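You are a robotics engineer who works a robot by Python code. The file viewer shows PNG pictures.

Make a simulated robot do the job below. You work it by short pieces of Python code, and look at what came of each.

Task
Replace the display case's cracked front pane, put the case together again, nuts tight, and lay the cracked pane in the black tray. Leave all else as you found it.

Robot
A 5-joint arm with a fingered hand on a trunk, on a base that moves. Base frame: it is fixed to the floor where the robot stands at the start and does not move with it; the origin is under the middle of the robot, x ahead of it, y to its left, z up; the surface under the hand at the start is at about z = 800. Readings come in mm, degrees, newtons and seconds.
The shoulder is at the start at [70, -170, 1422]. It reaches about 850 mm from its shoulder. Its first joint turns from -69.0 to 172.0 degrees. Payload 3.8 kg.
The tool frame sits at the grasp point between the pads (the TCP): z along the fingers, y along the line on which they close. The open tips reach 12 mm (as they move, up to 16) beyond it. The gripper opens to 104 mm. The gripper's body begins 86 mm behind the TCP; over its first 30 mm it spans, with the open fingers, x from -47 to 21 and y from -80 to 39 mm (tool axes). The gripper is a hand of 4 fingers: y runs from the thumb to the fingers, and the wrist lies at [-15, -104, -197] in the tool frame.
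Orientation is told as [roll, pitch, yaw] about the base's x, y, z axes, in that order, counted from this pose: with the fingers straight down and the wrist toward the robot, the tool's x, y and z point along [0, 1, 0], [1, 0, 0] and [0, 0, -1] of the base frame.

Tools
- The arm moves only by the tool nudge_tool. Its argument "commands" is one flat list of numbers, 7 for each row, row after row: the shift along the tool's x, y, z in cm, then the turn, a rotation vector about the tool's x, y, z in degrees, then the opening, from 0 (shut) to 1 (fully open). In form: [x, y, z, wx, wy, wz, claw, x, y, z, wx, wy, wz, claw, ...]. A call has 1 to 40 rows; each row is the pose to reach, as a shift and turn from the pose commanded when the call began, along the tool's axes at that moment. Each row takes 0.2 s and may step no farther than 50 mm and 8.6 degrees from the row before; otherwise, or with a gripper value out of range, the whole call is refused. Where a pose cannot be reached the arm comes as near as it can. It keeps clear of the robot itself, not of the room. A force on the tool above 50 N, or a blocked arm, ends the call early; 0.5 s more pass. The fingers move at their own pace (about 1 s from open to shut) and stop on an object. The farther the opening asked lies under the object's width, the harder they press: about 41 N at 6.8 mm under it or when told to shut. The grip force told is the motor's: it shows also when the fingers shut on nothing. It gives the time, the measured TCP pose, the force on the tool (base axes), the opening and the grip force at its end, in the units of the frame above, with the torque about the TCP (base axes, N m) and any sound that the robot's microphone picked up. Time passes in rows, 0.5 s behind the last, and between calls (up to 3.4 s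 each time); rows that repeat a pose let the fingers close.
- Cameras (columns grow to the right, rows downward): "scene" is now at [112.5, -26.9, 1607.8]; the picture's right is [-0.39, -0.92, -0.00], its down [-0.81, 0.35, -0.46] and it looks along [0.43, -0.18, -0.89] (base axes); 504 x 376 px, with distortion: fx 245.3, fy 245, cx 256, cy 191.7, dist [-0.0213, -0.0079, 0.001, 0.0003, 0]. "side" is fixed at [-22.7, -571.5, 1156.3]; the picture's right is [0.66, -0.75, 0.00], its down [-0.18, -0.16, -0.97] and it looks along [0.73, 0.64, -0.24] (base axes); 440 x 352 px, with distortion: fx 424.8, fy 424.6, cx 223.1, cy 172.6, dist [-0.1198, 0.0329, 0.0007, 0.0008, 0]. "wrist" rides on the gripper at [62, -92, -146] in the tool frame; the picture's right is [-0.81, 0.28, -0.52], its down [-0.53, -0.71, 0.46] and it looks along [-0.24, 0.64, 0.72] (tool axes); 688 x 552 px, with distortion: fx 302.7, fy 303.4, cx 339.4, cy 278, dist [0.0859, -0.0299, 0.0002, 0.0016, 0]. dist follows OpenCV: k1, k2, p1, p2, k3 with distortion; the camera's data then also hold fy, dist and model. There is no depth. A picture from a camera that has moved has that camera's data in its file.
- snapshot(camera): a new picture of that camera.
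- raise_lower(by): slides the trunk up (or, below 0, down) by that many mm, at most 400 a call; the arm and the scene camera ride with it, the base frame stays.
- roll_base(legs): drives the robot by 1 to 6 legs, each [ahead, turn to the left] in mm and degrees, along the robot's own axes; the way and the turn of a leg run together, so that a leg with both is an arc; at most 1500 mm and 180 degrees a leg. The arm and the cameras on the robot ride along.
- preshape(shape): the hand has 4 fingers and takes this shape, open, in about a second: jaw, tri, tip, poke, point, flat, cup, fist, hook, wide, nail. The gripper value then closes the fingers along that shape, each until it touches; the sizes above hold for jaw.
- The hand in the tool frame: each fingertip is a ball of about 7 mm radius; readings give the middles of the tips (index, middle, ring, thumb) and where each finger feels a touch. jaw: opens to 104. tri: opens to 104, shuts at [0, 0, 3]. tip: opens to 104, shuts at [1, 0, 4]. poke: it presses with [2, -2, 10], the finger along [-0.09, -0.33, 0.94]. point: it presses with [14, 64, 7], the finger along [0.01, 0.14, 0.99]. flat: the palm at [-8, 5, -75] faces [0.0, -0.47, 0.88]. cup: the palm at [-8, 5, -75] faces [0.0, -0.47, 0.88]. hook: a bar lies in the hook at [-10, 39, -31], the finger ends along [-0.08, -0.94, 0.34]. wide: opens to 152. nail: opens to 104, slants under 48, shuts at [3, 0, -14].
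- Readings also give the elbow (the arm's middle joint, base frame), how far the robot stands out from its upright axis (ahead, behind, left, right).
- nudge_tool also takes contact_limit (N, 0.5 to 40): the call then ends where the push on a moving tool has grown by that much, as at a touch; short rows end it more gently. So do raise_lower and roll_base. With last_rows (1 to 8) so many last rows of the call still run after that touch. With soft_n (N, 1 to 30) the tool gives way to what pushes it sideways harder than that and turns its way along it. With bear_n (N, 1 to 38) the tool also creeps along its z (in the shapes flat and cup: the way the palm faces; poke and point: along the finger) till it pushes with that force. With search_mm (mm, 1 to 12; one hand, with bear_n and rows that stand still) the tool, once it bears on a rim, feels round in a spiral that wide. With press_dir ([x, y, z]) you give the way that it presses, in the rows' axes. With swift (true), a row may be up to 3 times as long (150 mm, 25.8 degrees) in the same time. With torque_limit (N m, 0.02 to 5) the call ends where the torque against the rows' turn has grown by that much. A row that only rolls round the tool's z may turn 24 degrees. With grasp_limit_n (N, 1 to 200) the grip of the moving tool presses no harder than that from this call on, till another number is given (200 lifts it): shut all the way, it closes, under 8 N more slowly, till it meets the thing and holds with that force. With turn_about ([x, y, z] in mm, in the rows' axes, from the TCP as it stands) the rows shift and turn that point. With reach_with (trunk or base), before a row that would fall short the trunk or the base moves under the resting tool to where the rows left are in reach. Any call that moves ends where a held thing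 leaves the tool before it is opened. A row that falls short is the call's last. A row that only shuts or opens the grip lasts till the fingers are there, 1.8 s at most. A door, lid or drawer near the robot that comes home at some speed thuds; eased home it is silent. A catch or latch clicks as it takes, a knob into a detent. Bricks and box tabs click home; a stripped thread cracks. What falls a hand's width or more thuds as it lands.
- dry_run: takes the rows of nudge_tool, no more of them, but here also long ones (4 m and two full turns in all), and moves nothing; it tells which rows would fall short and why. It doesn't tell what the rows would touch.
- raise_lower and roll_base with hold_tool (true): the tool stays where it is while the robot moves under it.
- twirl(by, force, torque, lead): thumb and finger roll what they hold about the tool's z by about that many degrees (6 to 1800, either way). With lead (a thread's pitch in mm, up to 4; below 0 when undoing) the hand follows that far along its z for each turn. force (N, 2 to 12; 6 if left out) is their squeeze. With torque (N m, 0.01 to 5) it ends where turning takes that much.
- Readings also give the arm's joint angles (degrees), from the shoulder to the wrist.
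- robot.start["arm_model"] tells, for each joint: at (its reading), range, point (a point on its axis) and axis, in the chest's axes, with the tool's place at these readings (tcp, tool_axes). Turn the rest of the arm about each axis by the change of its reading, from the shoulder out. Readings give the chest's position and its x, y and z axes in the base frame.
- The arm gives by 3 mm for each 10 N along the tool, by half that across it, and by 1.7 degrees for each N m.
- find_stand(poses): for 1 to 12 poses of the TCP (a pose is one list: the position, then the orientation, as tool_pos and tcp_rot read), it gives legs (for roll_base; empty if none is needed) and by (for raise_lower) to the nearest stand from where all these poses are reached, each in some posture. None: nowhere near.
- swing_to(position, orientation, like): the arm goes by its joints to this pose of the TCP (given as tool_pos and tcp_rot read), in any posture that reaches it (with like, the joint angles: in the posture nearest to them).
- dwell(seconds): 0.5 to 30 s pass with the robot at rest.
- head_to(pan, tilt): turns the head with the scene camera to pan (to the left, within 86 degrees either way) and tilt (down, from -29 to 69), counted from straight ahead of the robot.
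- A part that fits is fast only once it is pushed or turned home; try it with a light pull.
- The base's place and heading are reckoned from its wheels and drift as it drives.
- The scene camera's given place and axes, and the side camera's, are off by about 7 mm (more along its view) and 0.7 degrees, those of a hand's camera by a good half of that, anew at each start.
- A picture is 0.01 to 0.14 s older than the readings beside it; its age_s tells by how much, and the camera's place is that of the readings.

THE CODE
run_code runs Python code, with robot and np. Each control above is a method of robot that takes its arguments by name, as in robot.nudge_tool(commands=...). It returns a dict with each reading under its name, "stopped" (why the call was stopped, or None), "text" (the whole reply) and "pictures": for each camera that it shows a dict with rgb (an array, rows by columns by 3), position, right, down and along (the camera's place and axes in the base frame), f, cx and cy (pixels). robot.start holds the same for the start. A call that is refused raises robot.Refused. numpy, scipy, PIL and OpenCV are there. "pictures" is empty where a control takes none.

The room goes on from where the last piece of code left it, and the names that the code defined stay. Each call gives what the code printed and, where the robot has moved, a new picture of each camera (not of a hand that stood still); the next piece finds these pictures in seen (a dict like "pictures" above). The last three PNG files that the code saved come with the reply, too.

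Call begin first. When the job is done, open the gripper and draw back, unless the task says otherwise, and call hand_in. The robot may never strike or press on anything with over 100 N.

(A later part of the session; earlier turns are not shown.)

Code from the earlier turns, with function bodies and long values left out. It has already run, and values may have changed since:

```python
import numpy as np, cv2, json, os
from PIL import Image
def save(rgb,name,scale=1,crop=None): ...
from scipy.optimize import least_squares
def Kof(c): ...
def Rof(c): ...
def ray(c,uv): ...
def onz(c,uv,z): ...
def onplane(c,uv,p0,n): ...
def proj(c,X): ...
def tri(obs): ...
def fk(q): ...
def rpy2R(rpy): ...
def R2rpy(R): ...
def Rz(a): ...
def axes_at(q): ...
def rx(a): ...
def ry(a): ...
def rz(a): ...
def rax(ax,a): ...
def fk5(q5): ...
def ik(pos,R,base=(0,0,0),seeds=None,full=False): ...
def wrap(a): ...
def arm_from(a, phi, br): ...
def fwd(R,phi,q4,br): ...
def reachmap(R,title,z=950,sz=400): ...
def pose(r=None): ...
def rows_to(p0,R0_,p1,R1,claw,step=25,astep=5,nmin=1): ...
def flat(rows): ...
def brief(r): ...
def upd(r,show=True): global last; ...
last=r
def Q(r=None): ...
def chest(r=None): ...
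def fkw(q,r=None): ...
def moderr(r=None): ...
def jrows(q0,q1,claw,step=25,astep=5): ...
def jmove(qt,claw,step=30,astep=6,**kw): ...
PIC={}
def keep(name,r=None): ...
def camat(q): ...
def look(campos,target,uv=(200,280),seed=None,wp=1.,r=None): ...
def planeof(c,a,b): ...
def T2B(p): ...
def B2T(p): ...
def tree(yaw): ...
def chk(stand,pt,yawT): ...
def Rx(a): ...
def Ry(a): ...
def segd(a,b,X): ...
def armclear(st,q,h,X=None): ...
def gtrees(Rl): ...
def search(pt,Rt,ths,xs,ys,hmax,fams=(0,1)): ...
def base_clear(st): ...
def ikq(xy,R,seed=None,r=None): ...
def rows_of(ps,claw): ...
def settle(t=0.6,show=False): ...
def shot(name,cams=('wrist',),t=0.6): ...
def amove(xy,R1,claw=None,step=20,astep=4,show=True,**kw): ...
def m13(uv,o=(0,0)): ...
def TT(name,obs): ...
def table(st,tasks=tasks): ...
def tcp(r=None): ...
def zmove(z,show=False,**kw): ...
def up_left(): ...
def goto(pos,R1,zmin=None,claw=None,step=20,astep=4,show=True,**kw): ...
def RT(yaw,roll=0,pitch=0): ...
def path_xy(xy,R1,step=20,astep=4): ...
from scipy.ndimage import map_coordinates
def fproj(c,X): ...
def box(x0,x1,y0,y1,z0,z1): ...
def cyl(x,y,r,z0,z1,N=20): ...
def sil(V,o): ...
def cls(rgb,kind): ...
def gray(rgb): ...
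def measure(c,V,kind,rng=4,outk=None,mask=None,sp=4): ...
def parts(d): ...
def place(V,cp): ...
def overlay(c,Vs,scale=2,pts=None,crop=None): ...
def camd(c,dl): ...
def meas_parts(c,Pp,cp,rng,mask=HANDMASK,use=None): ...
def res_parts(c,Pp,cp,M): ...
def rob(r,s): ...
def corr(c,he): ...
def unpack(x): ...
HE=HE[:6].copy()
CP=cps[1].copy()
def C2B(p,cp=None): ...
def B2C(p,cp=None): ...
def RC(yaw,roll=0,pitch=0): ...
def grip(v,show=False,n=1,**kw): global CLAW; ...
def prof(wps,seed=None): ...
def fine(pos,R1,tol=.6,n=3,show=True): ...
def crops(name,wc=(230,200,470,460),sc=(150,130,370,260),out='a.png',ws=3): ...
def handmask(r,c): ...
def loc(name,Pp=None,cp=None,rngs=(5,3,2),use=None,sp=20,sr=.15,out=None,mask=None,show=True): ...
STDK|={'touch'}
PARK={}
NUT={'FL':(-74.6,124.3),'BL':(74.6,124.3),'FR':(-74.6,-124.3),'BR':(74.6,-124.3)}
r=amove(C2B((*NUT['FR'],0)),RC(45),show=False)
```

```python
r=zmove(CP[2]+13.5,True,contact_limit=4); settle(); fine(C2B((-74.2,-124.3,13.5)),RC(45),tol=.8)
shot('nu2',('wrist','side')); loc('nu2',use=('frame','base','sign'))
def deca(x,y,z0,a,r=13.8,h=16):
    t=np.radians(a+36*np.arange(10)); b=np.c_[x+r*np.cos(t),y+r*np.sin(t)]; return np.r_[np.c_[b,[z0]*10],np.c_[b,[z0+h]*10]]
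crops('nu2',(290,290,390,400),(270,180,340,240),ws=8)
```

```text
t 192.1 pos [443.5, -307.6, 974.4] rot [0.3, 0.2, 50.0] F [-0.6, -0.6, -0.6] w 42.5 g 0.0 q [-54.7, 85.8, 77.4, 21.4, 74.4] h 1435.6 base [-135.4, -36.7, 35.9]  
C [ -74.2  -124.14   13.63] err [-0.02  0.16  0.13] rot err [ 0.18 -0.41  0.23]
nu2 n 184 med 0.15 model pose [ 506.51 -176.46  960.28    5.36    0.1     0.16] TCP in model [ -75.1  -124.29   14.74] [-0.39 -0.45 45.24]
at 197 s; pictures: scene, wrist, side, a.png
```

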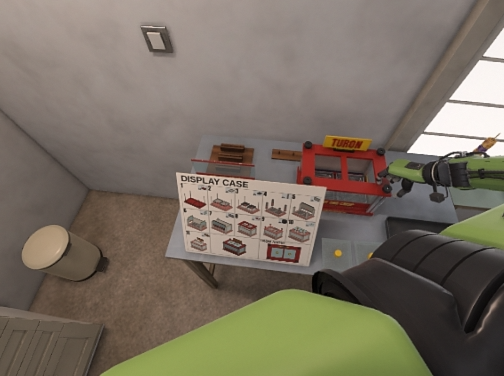

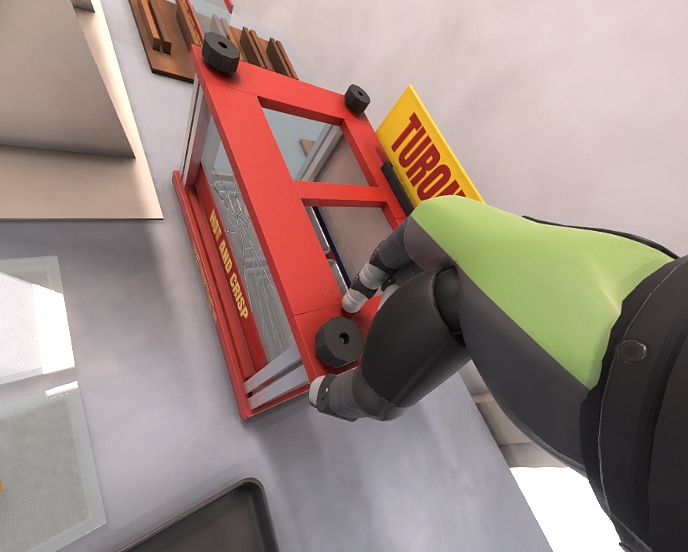

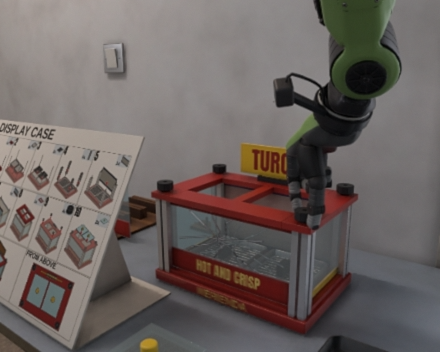

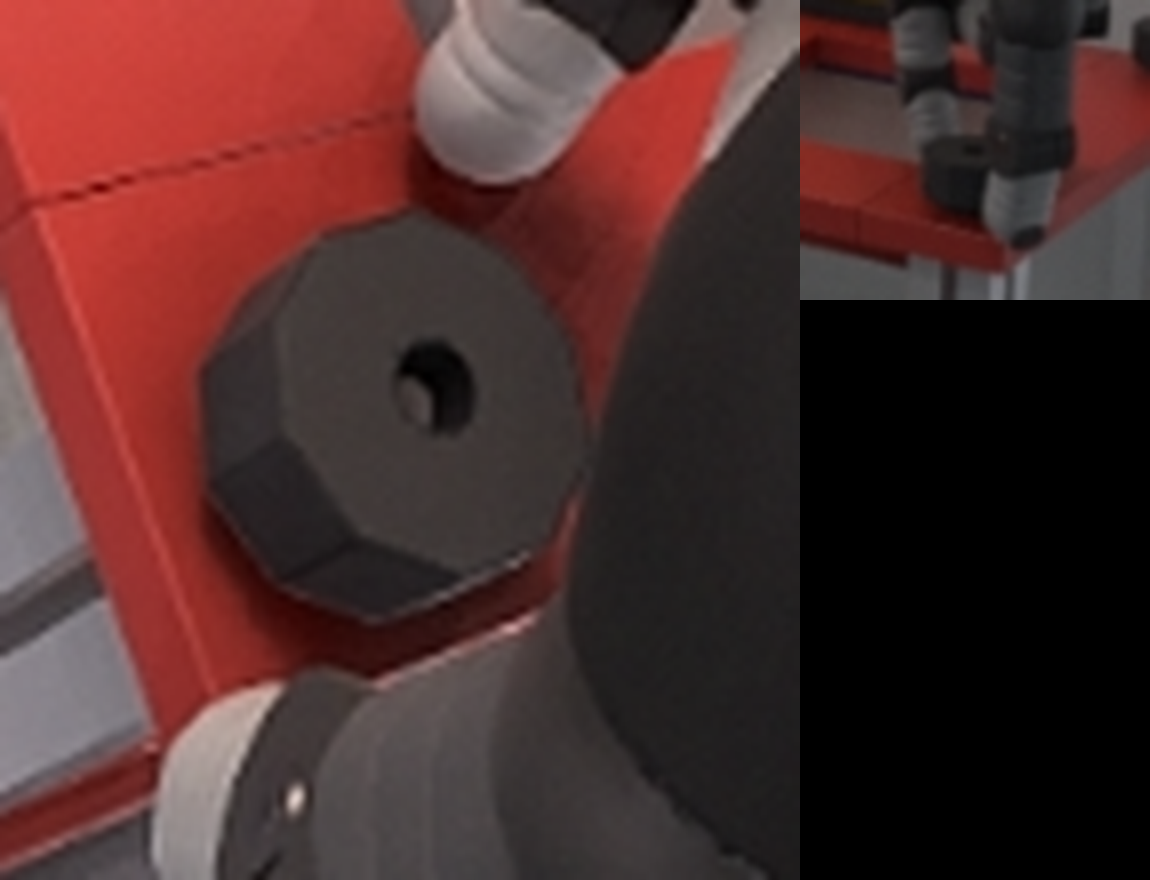

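```python
def edgefit(c,segs_fn,x0,prior,rngs=(3,2,1.5),mask=None,thr=5):
    """generic fit of 3D segments to colour edges. segs_fn(x)-> (n,2,3) array, fixed topology"""
    img=cv2.GaussianBlur(c['rgb'].astype(np.float32),(0,0),.5); x=np.array(x0,float); H,W_=img.shape[:2]
    S0=segs_fn(x); L=np.linalg.norm(fproj(c,S0[:,0])-fproj(c,S0[:,1]),axis=1)
    I=np.concatenate([[i]*max(1,min(40,int(l/3))) for i,l in enumerate(L)]).astype(int); t=np.concatenate([(np.arange(max(1,min(40,int(l/3))))+.5)/max(1,min(40,int(l/3))) for l in L])[:,None]
    def pts(x): S=segs_fn(x); return S[I,0]*(1-t)+S[I,1]*t,S[I,1]-S[I,0]
    for rng in rngs:
        X,D=pts(x); uv=fproj(c,X); d=fproj(c,X+D*1e-3)-uv; n=np.c_[d[:,1],-d[:,0]]; n/=np.linalg.norm(n,axis=1,keepdims=True)+1e-12
        s=np.arange(-rng-.75,rng+.76,.125); q=uv[:,None]+s[None,:,None]*n[:,None]
        pr=np.stack([map_coordinates(img[...,k],[q[...,1],q[...,0]],order=1,mode='nearest') for k in range(3)],-1)
        g=np.linalg.norm(pr[:,12:]-pr[:,:-12],axis=2); ss=s[6:-6]; k=(g*np.exp(-.5*(ss/(1.5*rng))**2)).argmax(1); gm=g[np.arange(len(k)),k]
        ok=(gm>thr)&(k>0)&(k<len(ss)-1)&(uv[:,0]>4)&(uv[:,0]<W_-5)&(uv[:,1]>4)&(uv[:,1]<H-5)
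        if mask is not None: ok&=mask[np.clip(uv[:,1],0,H-1).astype(int),np.clip(uv[:,0],0,W_-1).astype(int)]==0
        m=uv+ss[k][:,None]*n
        f=lambda y:np.r_[rob(((fproj(c,pts(y)[0])-m)*n).sum(1)[ok],max(.5,rng/4)),(y-x0)/prior]
        z=least_squares(f,x,max_nfev=20); x=z.x
    return x,np.median(np.abs(z.fun[:ok.sum()])) if ok.any() else 9,m[ok],gm[ok].clip(0,40).sum()/len(ok)
NR,NH,NHOLE=13.8,14.,3.1
def nutsegs(x,R=np.eye(3),o=None,vis=None):
    r=x[4] if len(x)>4 else NR; h=x[5] if len(x)>5 else NH; rh=x[6] if len(x)>6 else NHOLE
    t=np.radians(x[3]+36*np.arange(11)); u=np.c_[np.cos(t),np.sin(t),0*t]@R.T; top=x[:3]+r*u; dn=-h*R[:,2]
    S=[(top[i],top[i+1]) for i in range(10)]+[(x[:3]+rh*u[i],x[:3]+rh*u[i+1]) for i in range(10)]
    S+=[(top[i]+dn,top[i+1]+dn) for i in vis]+[(top[i],top[i]+dn) for i in sorted(set(vis)|{(i+1)%10 for i in vis})]
    return np.array(S)
def drawsegs(c,S,box_,scale=8,pts=None):
    x0,y0,x1,y1=box_; im=cv2.resize(c['rgb'][y0:y1,x0:x1],None,fx=scale,fy=scale,interpolation=cv2.INTER_CUBIC)
    for a,b in S:
        uv=fproj(c,a+np.linspace(0,1,8)[:,None]*(b-a))
        if uv.min()>-900: cv2.polylines(im,[(((uv+.5-[x0,y0])*scale-.5)*16).astype(np.int32)],False,(0,255,255),1,cv2.LINE_AA,4)
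    if pts is not None:
        for u in pts: cv2.circle(im,tuple((((u+.5-[x0,y0])*scale-.5)*16).astype(int)),20,(0,255,0),-1,cv2.LINE_AA,4)
    return im
def fitnut(name,ctr,prior=(2,2,2),free=False,mask=None,rngs=(3,2,1.5)):
    c=corr(PIC[name]['wrist'],HE); best=None
    for a in (0,9,18,27):
        t=np.radians(a+18+36*np.arange(10)); d=c['position']-ctr; vis=[i for i in range(10) if np.cos(t[i])*d[0]+np.sin(t[i])*d[1]>.25*np.hypot(*d[:2])]
        x0=np.r_[ctr,a]; pr=np.r_[prior,30]
        if free: x0=np.r_[x0,NR,NH,NHOLE]; pr=np.r_[pr,2,3,1]
        fn=lambda x,vis=vis:nutsegs(x,vis=vis); x,med,m,sc=edgefit(c,fn,x0,pr,rngs,mask)
        if best is None or med<best[1]: best=(x,med,m,fn)
    x,med,m,fn=best; u=fproj(c,x[:3])[0].astype(int)
    return x,med,drawsegs(c,fn(x),(max(0,u[0]-45),max(0,u[1]-40),u[0]+35,u[1]+45),6,m)
x,med,im0=fitnut('nu2',C2B((*NUT['FR'],14)),prior=(.5,.5,2),free=True); print(B2C(x[:3]),x[3:],med)
r=upd(robot.twirl(by=-20,force=8)); print(r['text'])
shot('nu3',('wrist','side')); x,med,im1=fitnut('nu3',C2B((*NUT['FR'],14)),prior=(.5,.5,2),free=True); print(B2C(x[:3]),x[3:],med)
Image.fromarray(np.hstack([im0,im1])).save('a.png')
```

```text
[ -74.4  -124.94   14.98] [ 4.2  13.97 12.28  3.42] 0.2108162234089306
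t 202.4 pos [443.3, -308.2, 974.9] rot [-0.2, -0.4, 50.6] F [0.3, 0.6, 0.5] w 28.5 g 0.1 q [-54.4, 85.3, 77.2, 21.6, 73.4] h 1435.6 base [-135.4, -36.7, 35.9]  
   >> fingers rolled : -17.0
   >> strokes : 1
time_s: 202.4
tool_pos: [443.3, -308.2, 974.9]
tcp_rot: [-0.2, -0.4, 50.6]
contact_force: [0.3, 0.6, 0.5]
mean force: [0.88, 0.67, -0.13]
moment: [0.0, -0.01, 0.01]
width: 28.5
grasp_force: 0.1
shape: tip
fingertips: [[1.4, 22.1, 5.3], [-8.1, -4.0, -51.4], [-25.4, -5.7, -59.9], [-2.5, -23.6, 3.5]]
joint angles: [-54.4, 85.3, 0.0, 77.2, 0.0, 21.6, 73.4]
elbow: [214.0, -412.5, 1396.8]
trunk travel left (down, up): [-888.0, 52.0]
robot x, y, heading: [-135.4, -36.7, 35.9]
stands out: [360.0, 272.0, 309.0, 644.0]
chest position: [-138.0, -37.8, 1435.6]
chest axes: [[0.811, 0.585, 0.0], [-0.585, 0.811, 0.0003], [0.0002, -0.0003, 1.0]]
head pan, tilt: [-23.0, 59.9]
fingers rolled: -17.0
strokes: 1
[ -74.44 -124.78   14.97] [27.76 13.9  15.24  3.45] 0.19487103035624181
at 203 s; pictures: scene, wrist, side, a.png
```

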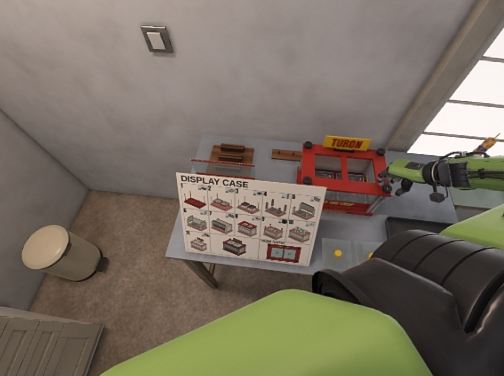

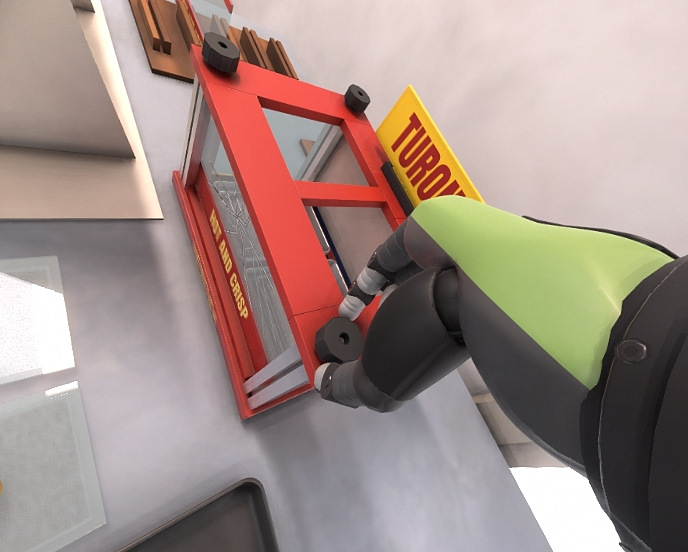

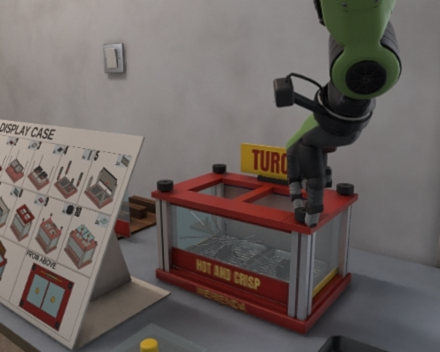

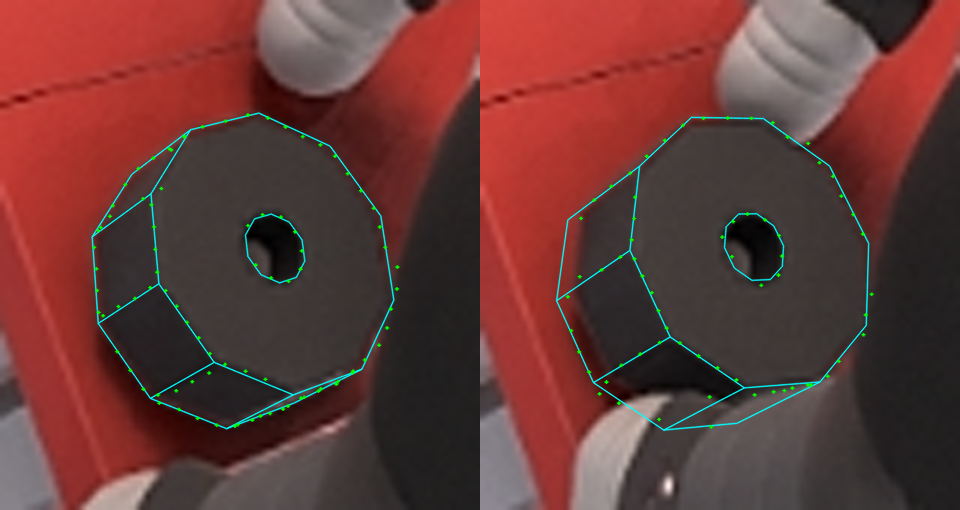

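```python
NR,NH,NHOLE=13.95,12.2,3.4
r=upd(robot.twirl(by=-360,force=8))
shot('nu4',('wrist','side')); x,med,im1=fitnut('nu4',C2B((-74.4,-124.8,16.5)),prior=(.3,.3,3)); print(B2C(x[:3]),x[3:],med)
crops('nu4',(290,290,390,400),(270,180,340,240),ws=6)
Image.fromarray(im1).save('b.png')
```

```text
t 225.8 pos [443.3, -308.0, 975.0] rot [-0.2, -0.4, 50.6] F [-0.6, -0.2, 0.3] w 34.1 g 0.0 q [-54.3, 85.3, 77.2, 21.6, 73.4] h 1435.6 base [-135.4, -36.7, 35.9]  
   >> fingers rolled : -357.0
   >> strokes : 10
[ -74.42 -124.77   16.3 ] [25.75] 0.23014930507044137
at 226 s; pictures: scene, wrist, side, a.png, b.png
```

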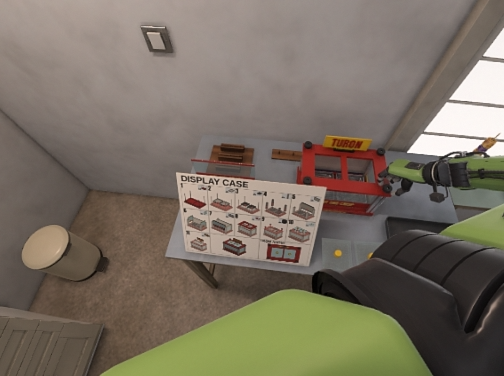

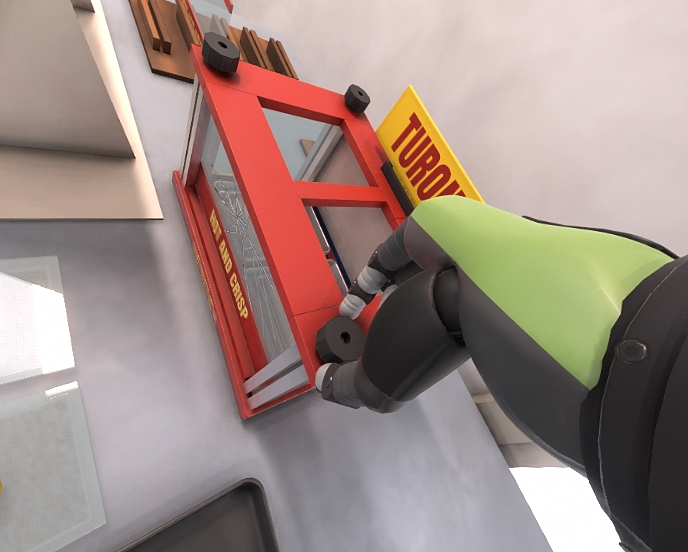

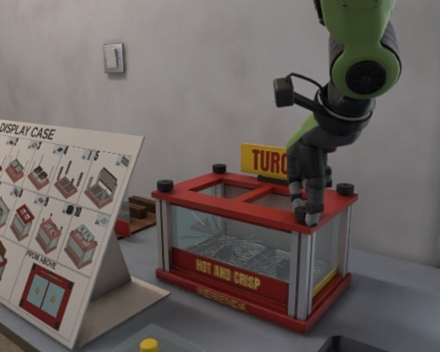

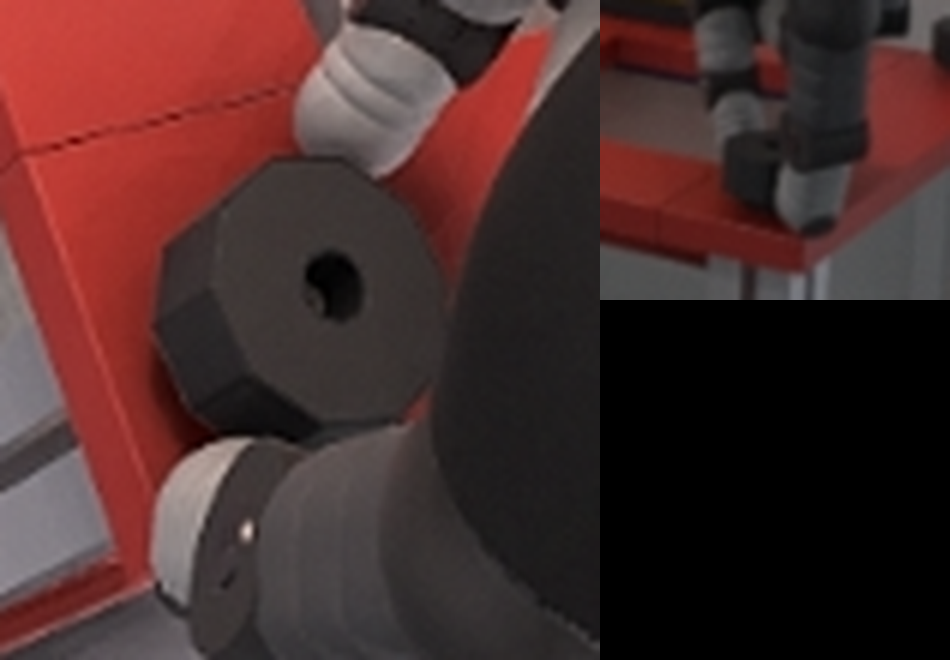

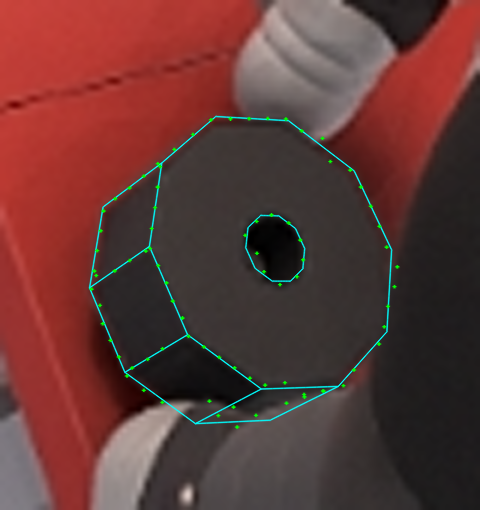

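```python
zmove(CP[2]+15.5); settle()
r=upd(robot.twirl(by=-720,force=6,lead=-1.3)); print(r['mean force'] if 'mean force' in r else '')
shot('nu5',('wrist','side')); print(B2C(tcp()[0])); x,med,im1=fitnut('nu5',C2B((-74.4,-124.8,19)),prior=(.5,.5,3)); print(B2C(x[:3]),x[3:],med)
crops('nu5',(290,290,390,400),(270,180,340,240),ws=6)
Image.fromarray(im1).save('b.png')
```

```text
t 230.5 pos [444.1, -307.8, 977.3] rot [0.1, -0.4, 50.6] F [0.0, 0.5, -0.4] w 20.6 g 5.5 q [-54.4, 85.3, 77.1, 21.8, 73.4] h 1436.7 base [-135.4, -36.7, 35.9] STOP the wrist has no room to roll
   >> fingers rolled : 0.0
   >> strokes : 0
[0.28, 0.31, 0.07]
[ -74.36 -124.35   15.18]
[ -74.37 -125.22   16.67] [24.73] 0.20097177581838443
at 231 s; pictures: scene, wrist, side, a.png, b.png
```

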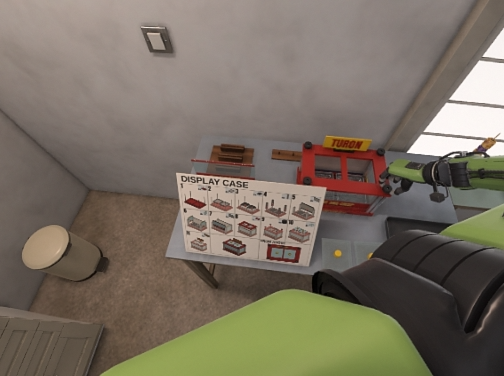

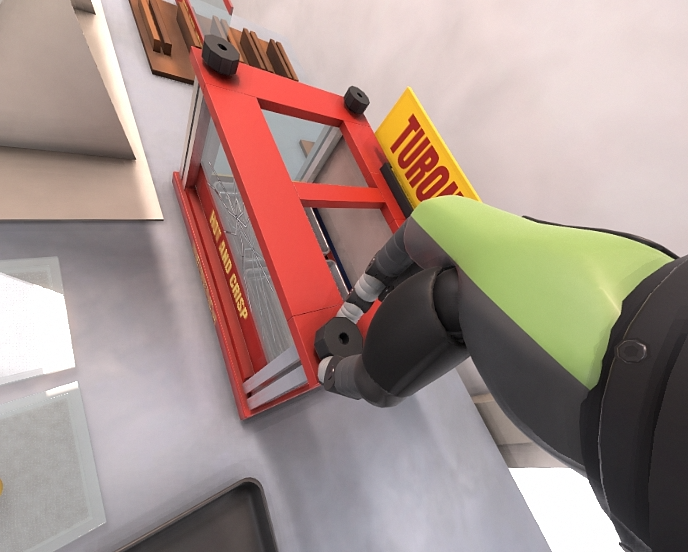

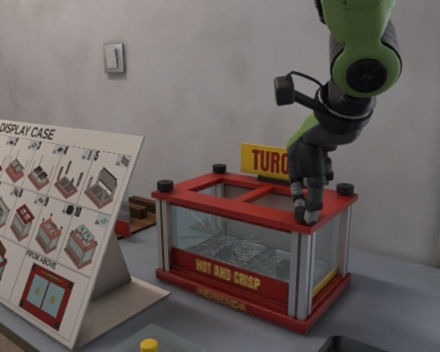

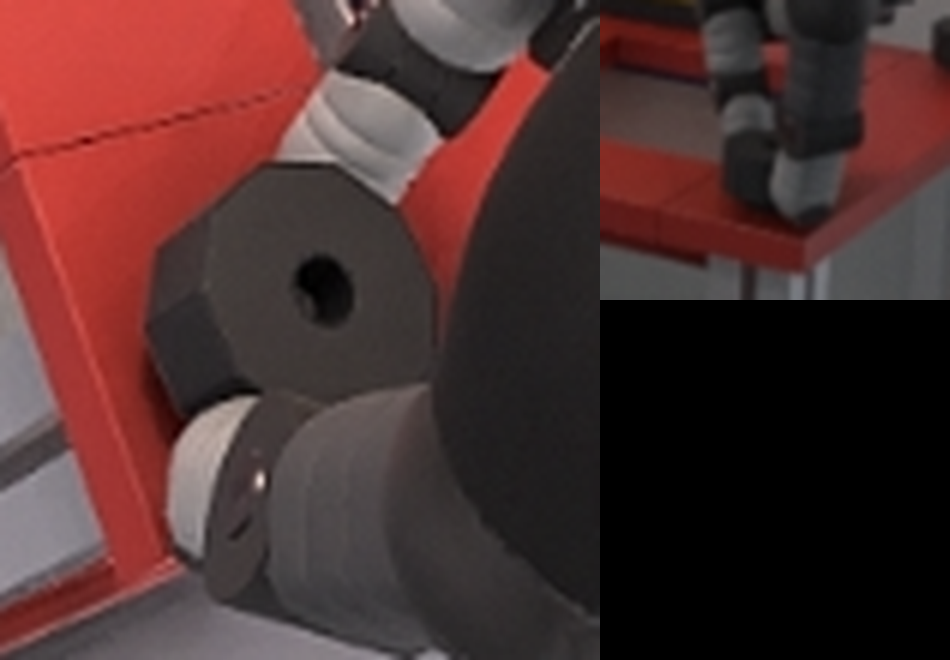

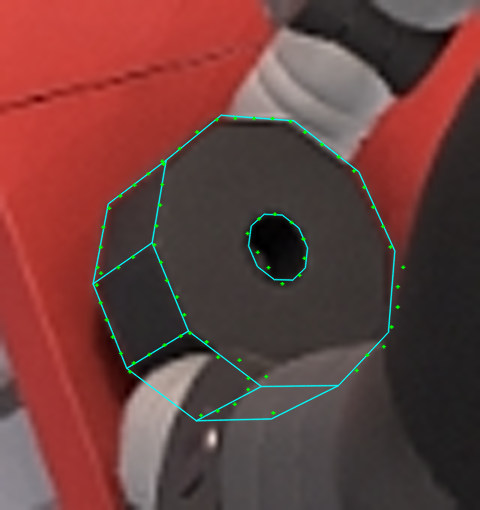

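```python
STDK|={'fingers rolled','strokes'}
def nutz(name,key,z,pr=(.5,.5,3)):
    x,med,im=fitnut(name,C2B((*NUTC[key],z)),prior=pr); p=B2C(x[:3]); print('nut',p,'ang',round(x[3]%36,1),'med',round(med,2)); return p,x[3]%36,im
NUTC={'FR':(-74.4,-124.8)}
def pulltest(d=3,lim=2.0):
    grip(0,grasp_limit_n=6); r=settle(.6); f0=np.array(r['mean force']); z0=tcp()[0][2]
    r=upd(robot.raise_lower(by=d,contact_limit=lim),False); st=r['stopped']; f1=r['contact_force']; r=settle(.8)
    print('pull: f0',f0,'f at end',f1,'f',r['mean force'],'dz',round(tcp()[0][2]-z0,1),'w',r['width'],'g',r['grasp_force'],'stop',bool(st)); return not st
r=upd(robot.twirl(by=-360,force=6)); print(r['fingers rolled'],r['strokes'])
shot('t'); p,a,im0=nutz('t','FR',17.6)
pulltest(); shot('t'); p,a,im1=nutz('t','FR',17.6)
Image.fromarray(np.hstack([im0,im1])).save('a.png')
```

```text
t 255.5 pos [443.9, -307.6, 977.2] rot [0.0, -0.3, 50.5] F [0.2, 0.7, 0.1] w 28.4 g 0.0 q [-54.4, 85.3, 77.2, 21.7, 73.4] h 1436.7 base [-135.4, -36.7, 35.9]  
-360.0 12
nut [ -74.24 -125.23   17.86] ang 23.4 med 0.22
pull: f0 [-0.28 -0.59 -0.03] f at end [0.5, -0.8, 0.3] f [-0.59, 0.79, 0.07] dz 0.5 w 19.8 g 5.6 stop True
nut [ -74.15 -125.16   17.75] ang 23.1 med 0.21
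at 260 s; pictures: scene, wrist, side, a.png
```

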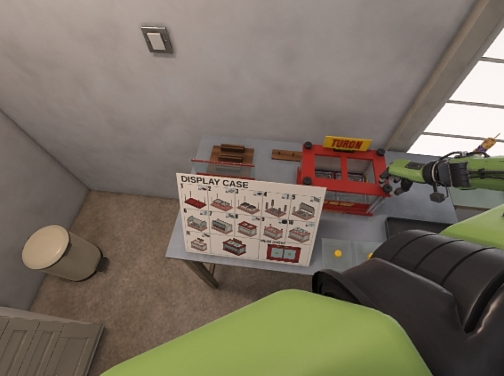

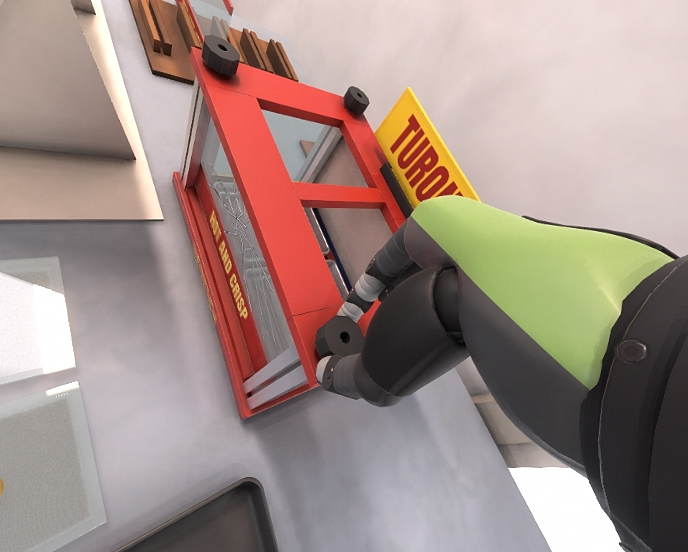

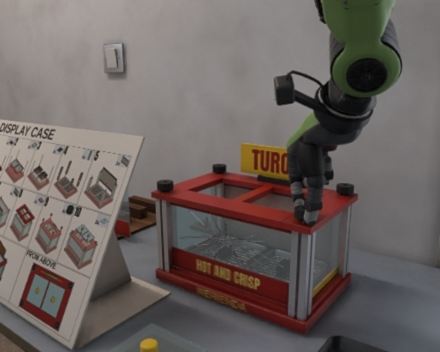

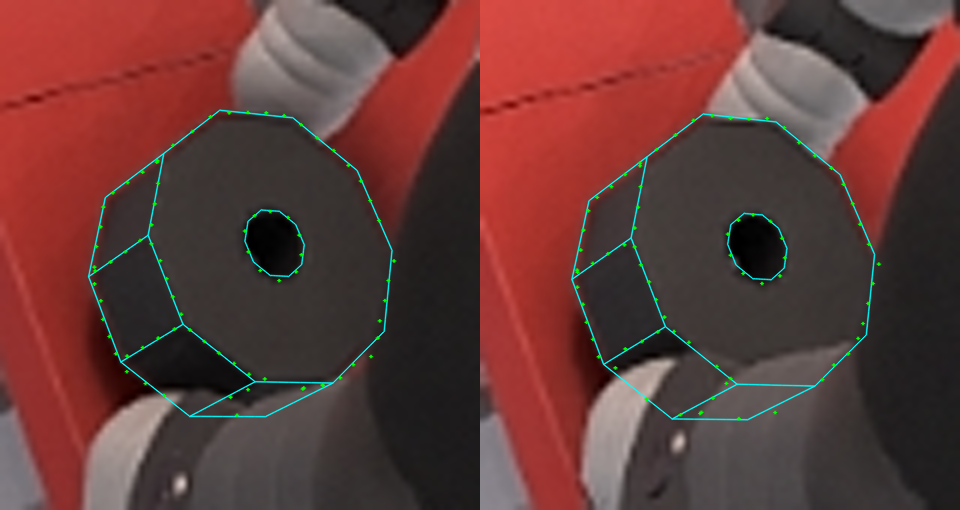

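```python
ims=[];zn=17.8
for i in range(2):
    zmove(CP[2]+zn-1.0); settle(.5)
    r=upd(robot.twirl(by=-360,force=6),False); print(r['fingers rolled'],r['strokes'],r['stopped'])
    shot('t'); p,a,im=nutz('t','FR',zn+1.3); ims.append(im); dz=p[2]-zn; zn=p[2]
    free=pulltest(3,2.5)
    if free or dz<.7: break
shot('t'); p,a,im=nutz('t','FR',zn+(3 if free else 0)); ims.append(im)
Image.fromarray(np.hstack(ims)).save('a.png')
```

```text
-358.0 10 None
nut [ -74.42 -125.14   19.48] ang 0.6 med 0.22
pull: f0 [-0.22  0.23  0.03] f at end [0.3, 1.2, 0.0] f [0.0, -0.08, -0.4] dz 3.6 w 23.5 g 6.1 stop False
nut [ -74.74 -123.74   20.68] ang 5.1 med 0.2
at 286 s; pictures: scene, wrist, side, a.png
```

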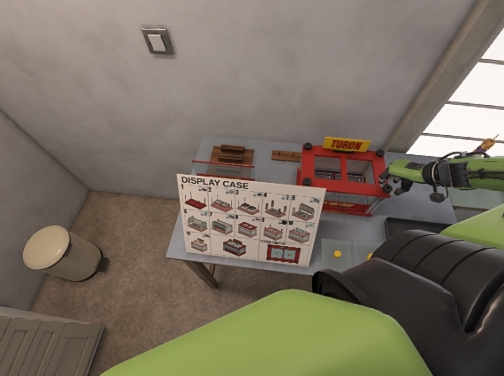

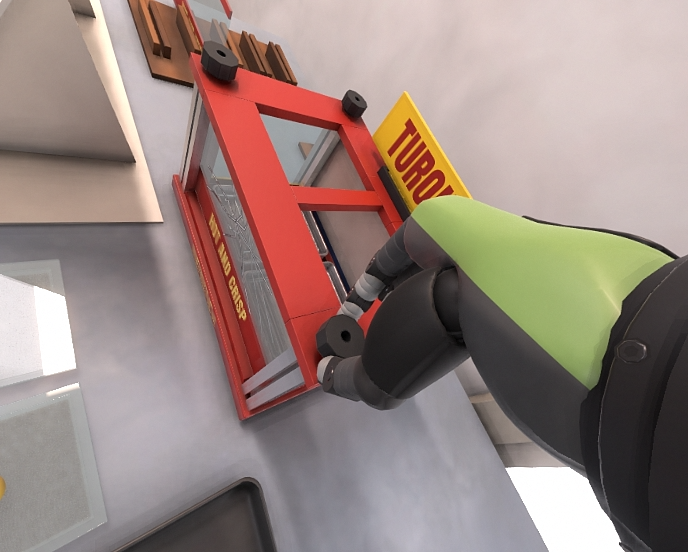

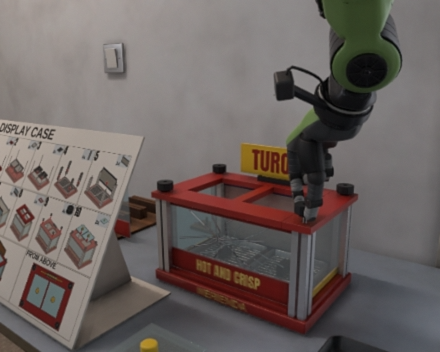

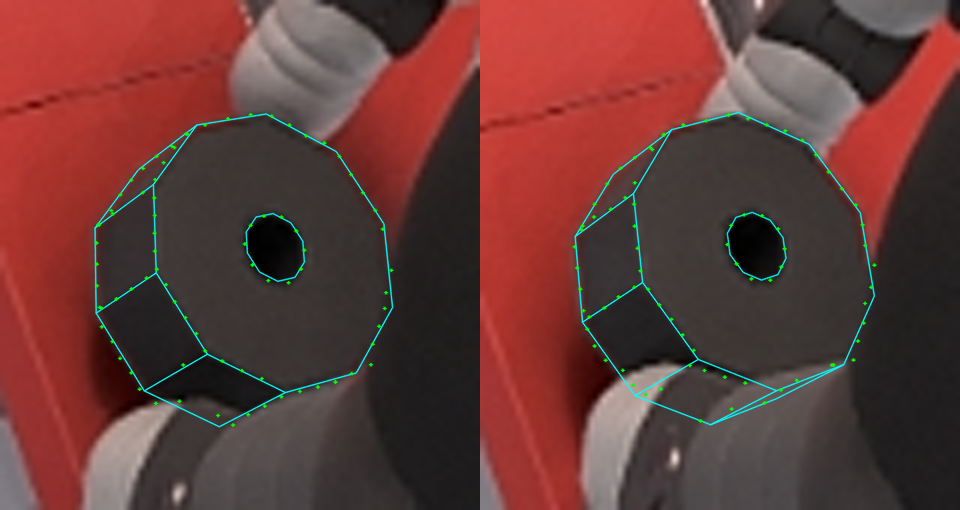

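```python
r=upd(robot.raise_lower(by=14,contact_limit=3)); shot('nu6',('wrist','side'))
r=upd(robot.raise_lower(by=25)); shot('nu7',('wrist','side')); print(last.get('touch'),last['mean force'])
crops('nu6',(270,290,390,410),(270,160,350,240),ws=6,out='a.png'); crops('nu7',(270,290,390,410),(270,150,350,240),ws=6,out='b.png')
```

```text
t 287.8 pos [443.7, -306.8, 995.6] rot [0.0, -0.3, 50.6] F [0.0, -0.6, 0.9] w 23.5 g 6.3 q [-54.4, 85.4, 77.0, 21.9, 73.6] h 1455.9 base [-135.4, -36.7, 35.9]  
t 289.2 pos [443.0, -306.9, 1020.5] rot [-0.1, -0.4, 50.5] F [0.1, 0.5, -0.5] w 21.4 g 5.6 q [-54.3, 85.3, 77.2, 21.6, 73.4] h 1481.2 base [-135.4, -36.7, 35.9]  
[[1.4, 12.6, 4.1], None, None, [-1.1, -14.0, 3.1]] [0.08, -0.35, -0.4]
at 290 s; pictures: scene, wrist, side, a.png, b.png
```

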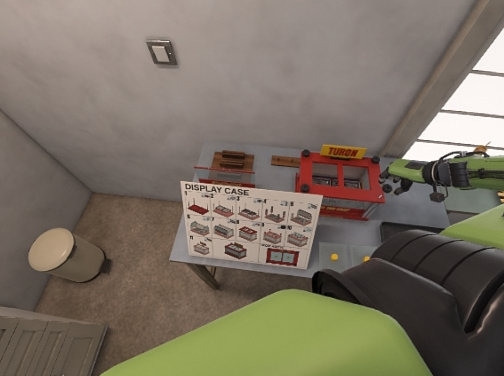

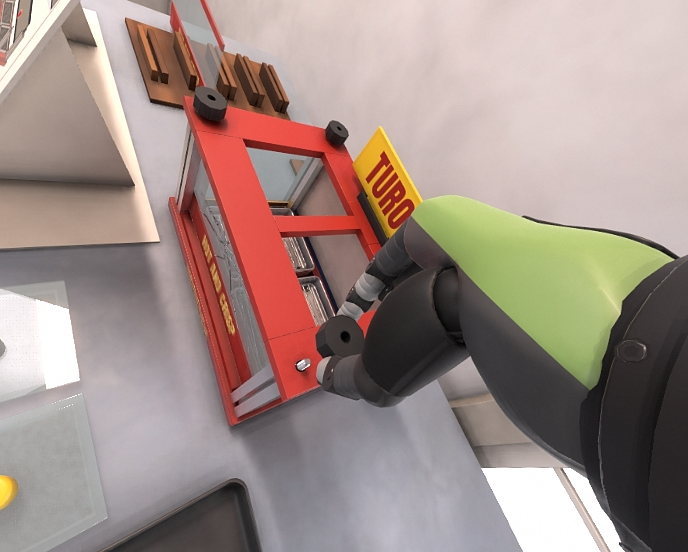

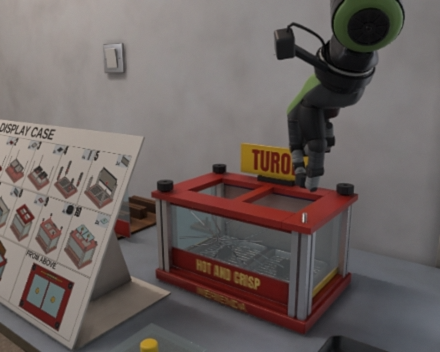

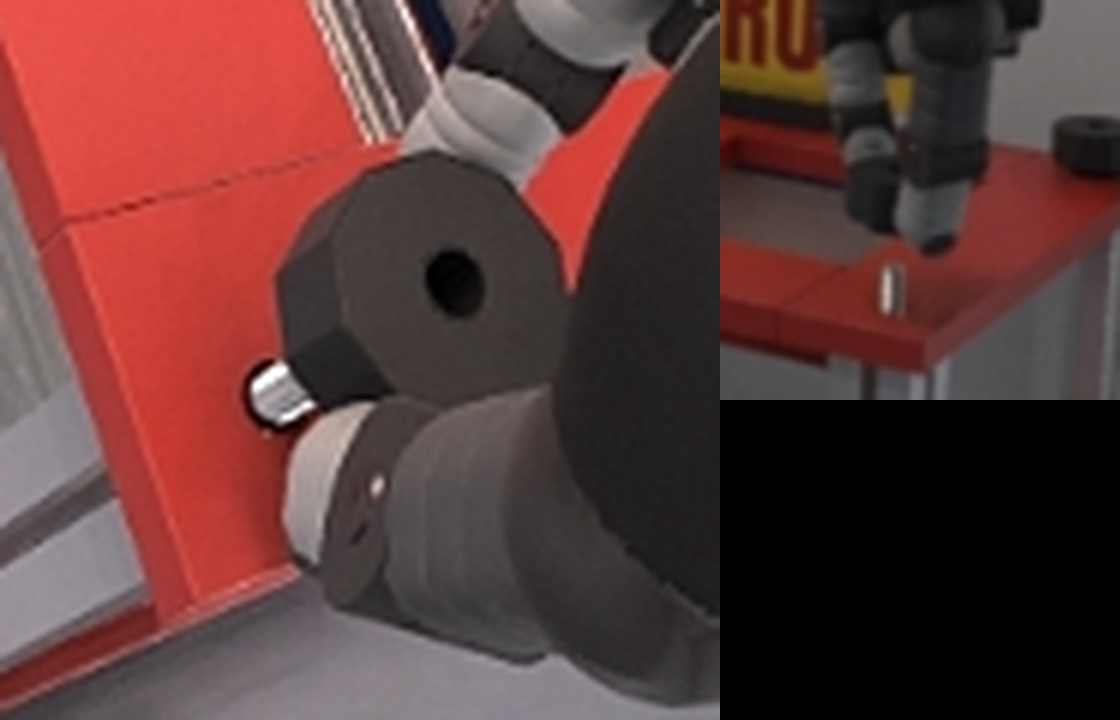

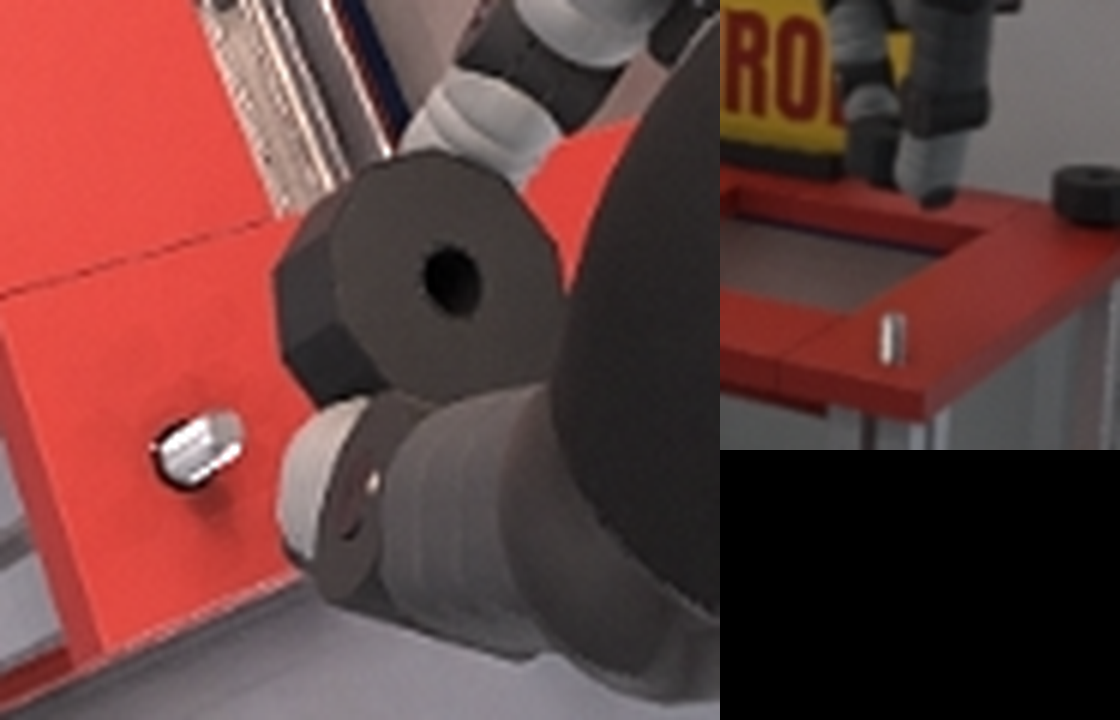

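```python
NPARK={'FR':(-168,-135),'BR':(-168,-85),'FL':(-168,15),'BL':(-168,-35)}
prof([(-75,-124,45),(-130,-130,55),(-168,-135,60),(-168,15,60)])
def park_nut(key,via):
    upd(robot.raise_lower(by=up_left()),False) if up_left()>2 else None; settle(.5)
    for x,y,yw in via+[(*NPARK[key],60)]:
        r=amove(C2B((x,y,0)),RC(yw),step=15,show=False); print(B2C(tcp()[0])); assert not r['stopped']
    settle(.5); zmove(828); settle(.5)
    r=upd(robot.raise_lower(by=-20,contact_limit=2.2)); r=settle(1); print(r['mean force'],B2C(tcp()[0]))
    return r
r=park_nut('FR',[(-135,-125,55)]); shot('t',('wrist','side')); crops('t',(270,270,410,410),ws=5)
```

```text
(-75, -124, 45) zmax 1026 q [-55.  86.  77.  21.  74.]
(-130, -130, 55) zmax 1001 q [-58.  81.  78.  27.  61.]
(-168, -135, 60) zmax 985 q [-60.  78.  79.  29.  53.]
(-168, 15, 60) zmax 1019 q [-58.  87. 107.   1.  62.]
[-134.57 -127.54   36.27]
[-169.28 -134.56   23.8 ]
t 298.9 pos [350.3, -326.4, 812.0] rot [0.2, 0.0, 65.3] F [1.3, -0.2, 1.1] w 21.6 g 5.9 q [-60.6, 78.5, 78.9, 28.9, 53.6] h 1315.6 base [-135.4, -36.7, 35.9] STOP the force on the tool changed by as much as was asked; the commanded pose is now the measured one
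[-0.28, 0.29, 2.37] [-169.49 -133.59 -148.08]
at 300 s; pictures: scene, wrist, side, a.png
```

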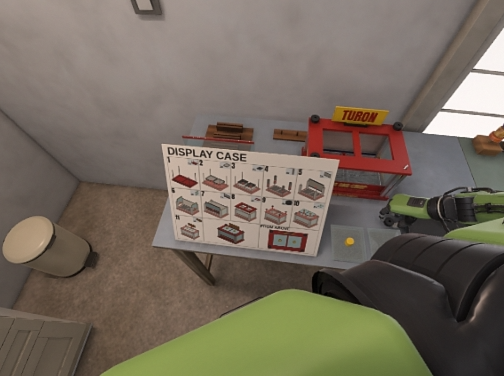

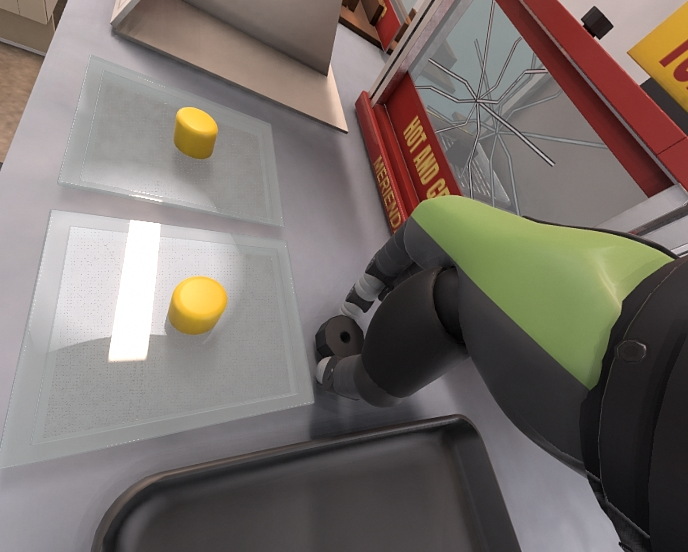

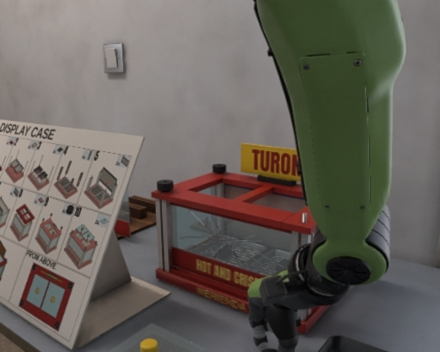

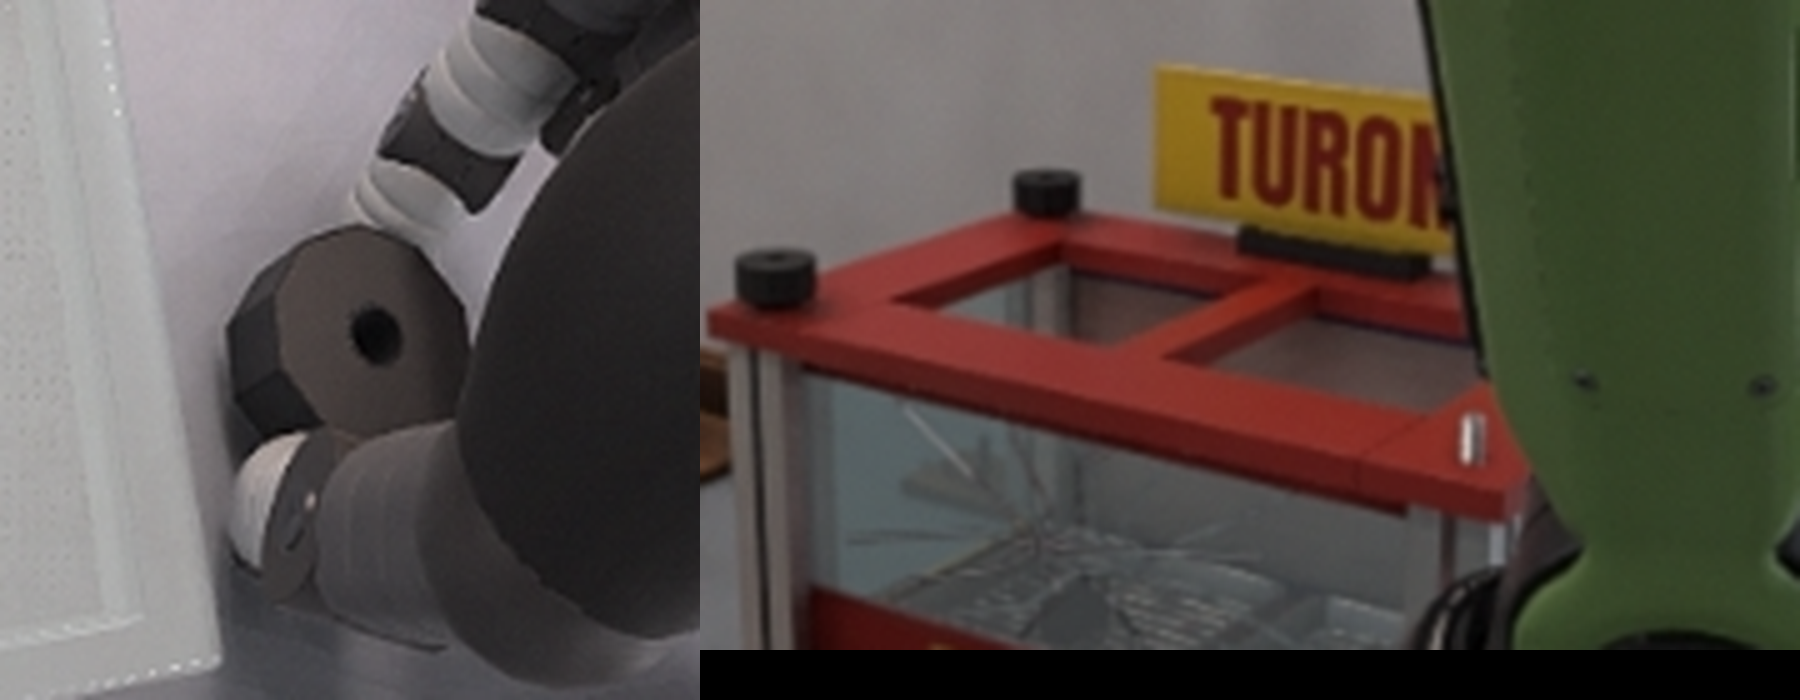

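```python
def release_nut(key):
    PARK[key]=(tcp()[0],Q().copy()); grip(.36); shot('park'+key); upd(robot.raise_lower(by=up_left()),False); settle(.5)
def approach_nut(key,yaw,via):
    for x,y,yw in via+[(*NUT[key],yaw)]:
        qs,ps=path_xy(C2B((x,y,0)),RC(yw),15); print('min z',round(min(p[2] for p,_ in ps)-CP[2]),end=' ')
        r=amove(C2B((x,y,0)),RC(yw),step=15,show=False); print(B2C(tcp()[0])); assert not r['stopped']
    grip(.45); settle(.5); r=zmove(CP[2]+80) if tcp()[0][2]>CP[2]+85 else last; settle(.5)
    fine(C2B((*NUT[key],tcp()[0][2]-CP[2])),RC(yaw),tol=.8)
    r=zmove(CP[2]+34,contact_limit=3); assert not r['stopped']
    shot('t',('wrist','side')); x,med,im=fitnut('t',C2B((*NUT[key],15)),prior=(3,3,.3),rngs=(4,3,2,1.5)); p=B2C(x[:3]); print('nut',p,x[3]%36,med); NUTC[key]=tuple(p[:2]); ANG0[key]=x[3]%36
    fine(C2B((p[0],p[1],34)),RC(yaw),tol=.6)
    r=zmove(CP[2]+14.5,contact_limit=3); assert not r['stopped']
    shot('seat'+key,('wrist','side')); print(B2C(tcp()[0])); return nutz('seat'+key,key,15,(1,1,.3))
ANG0={'FR':4.2}
release_nut('FR')
p,a,im=approach_nut('BR',20,[(-130,-110,50),(-20,-110,30)])
crops('seatBR',(260,230,440,440),(270,130,400,240),ws=4)
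```

```text
min z 25 [-130.06 -110.4    33.63]
min z 33 [ -18.31 -110.81   93.97]
min z 94 [  73.76 -125.    173.65]
C [  74.69 -125.05   79.87] err [ 0.16 -0.74  0.  ] rot err [-0.   -0.22 -0.07]
nut [  75.57 -125.27   14.99] 3.4756940709789172 0.1285330732046443
C [  75.5  -123.66   34.27] err [-0.22  1.6   0.27] rot err [ 0.09 -0.18 -0.07]
[  74.54 -123.51   14.13]
nut [  75.85 -124.58   15.  ] ang 3.3 med 0.19
at 326 s; pictures: scene, wrist, side, a.png
```

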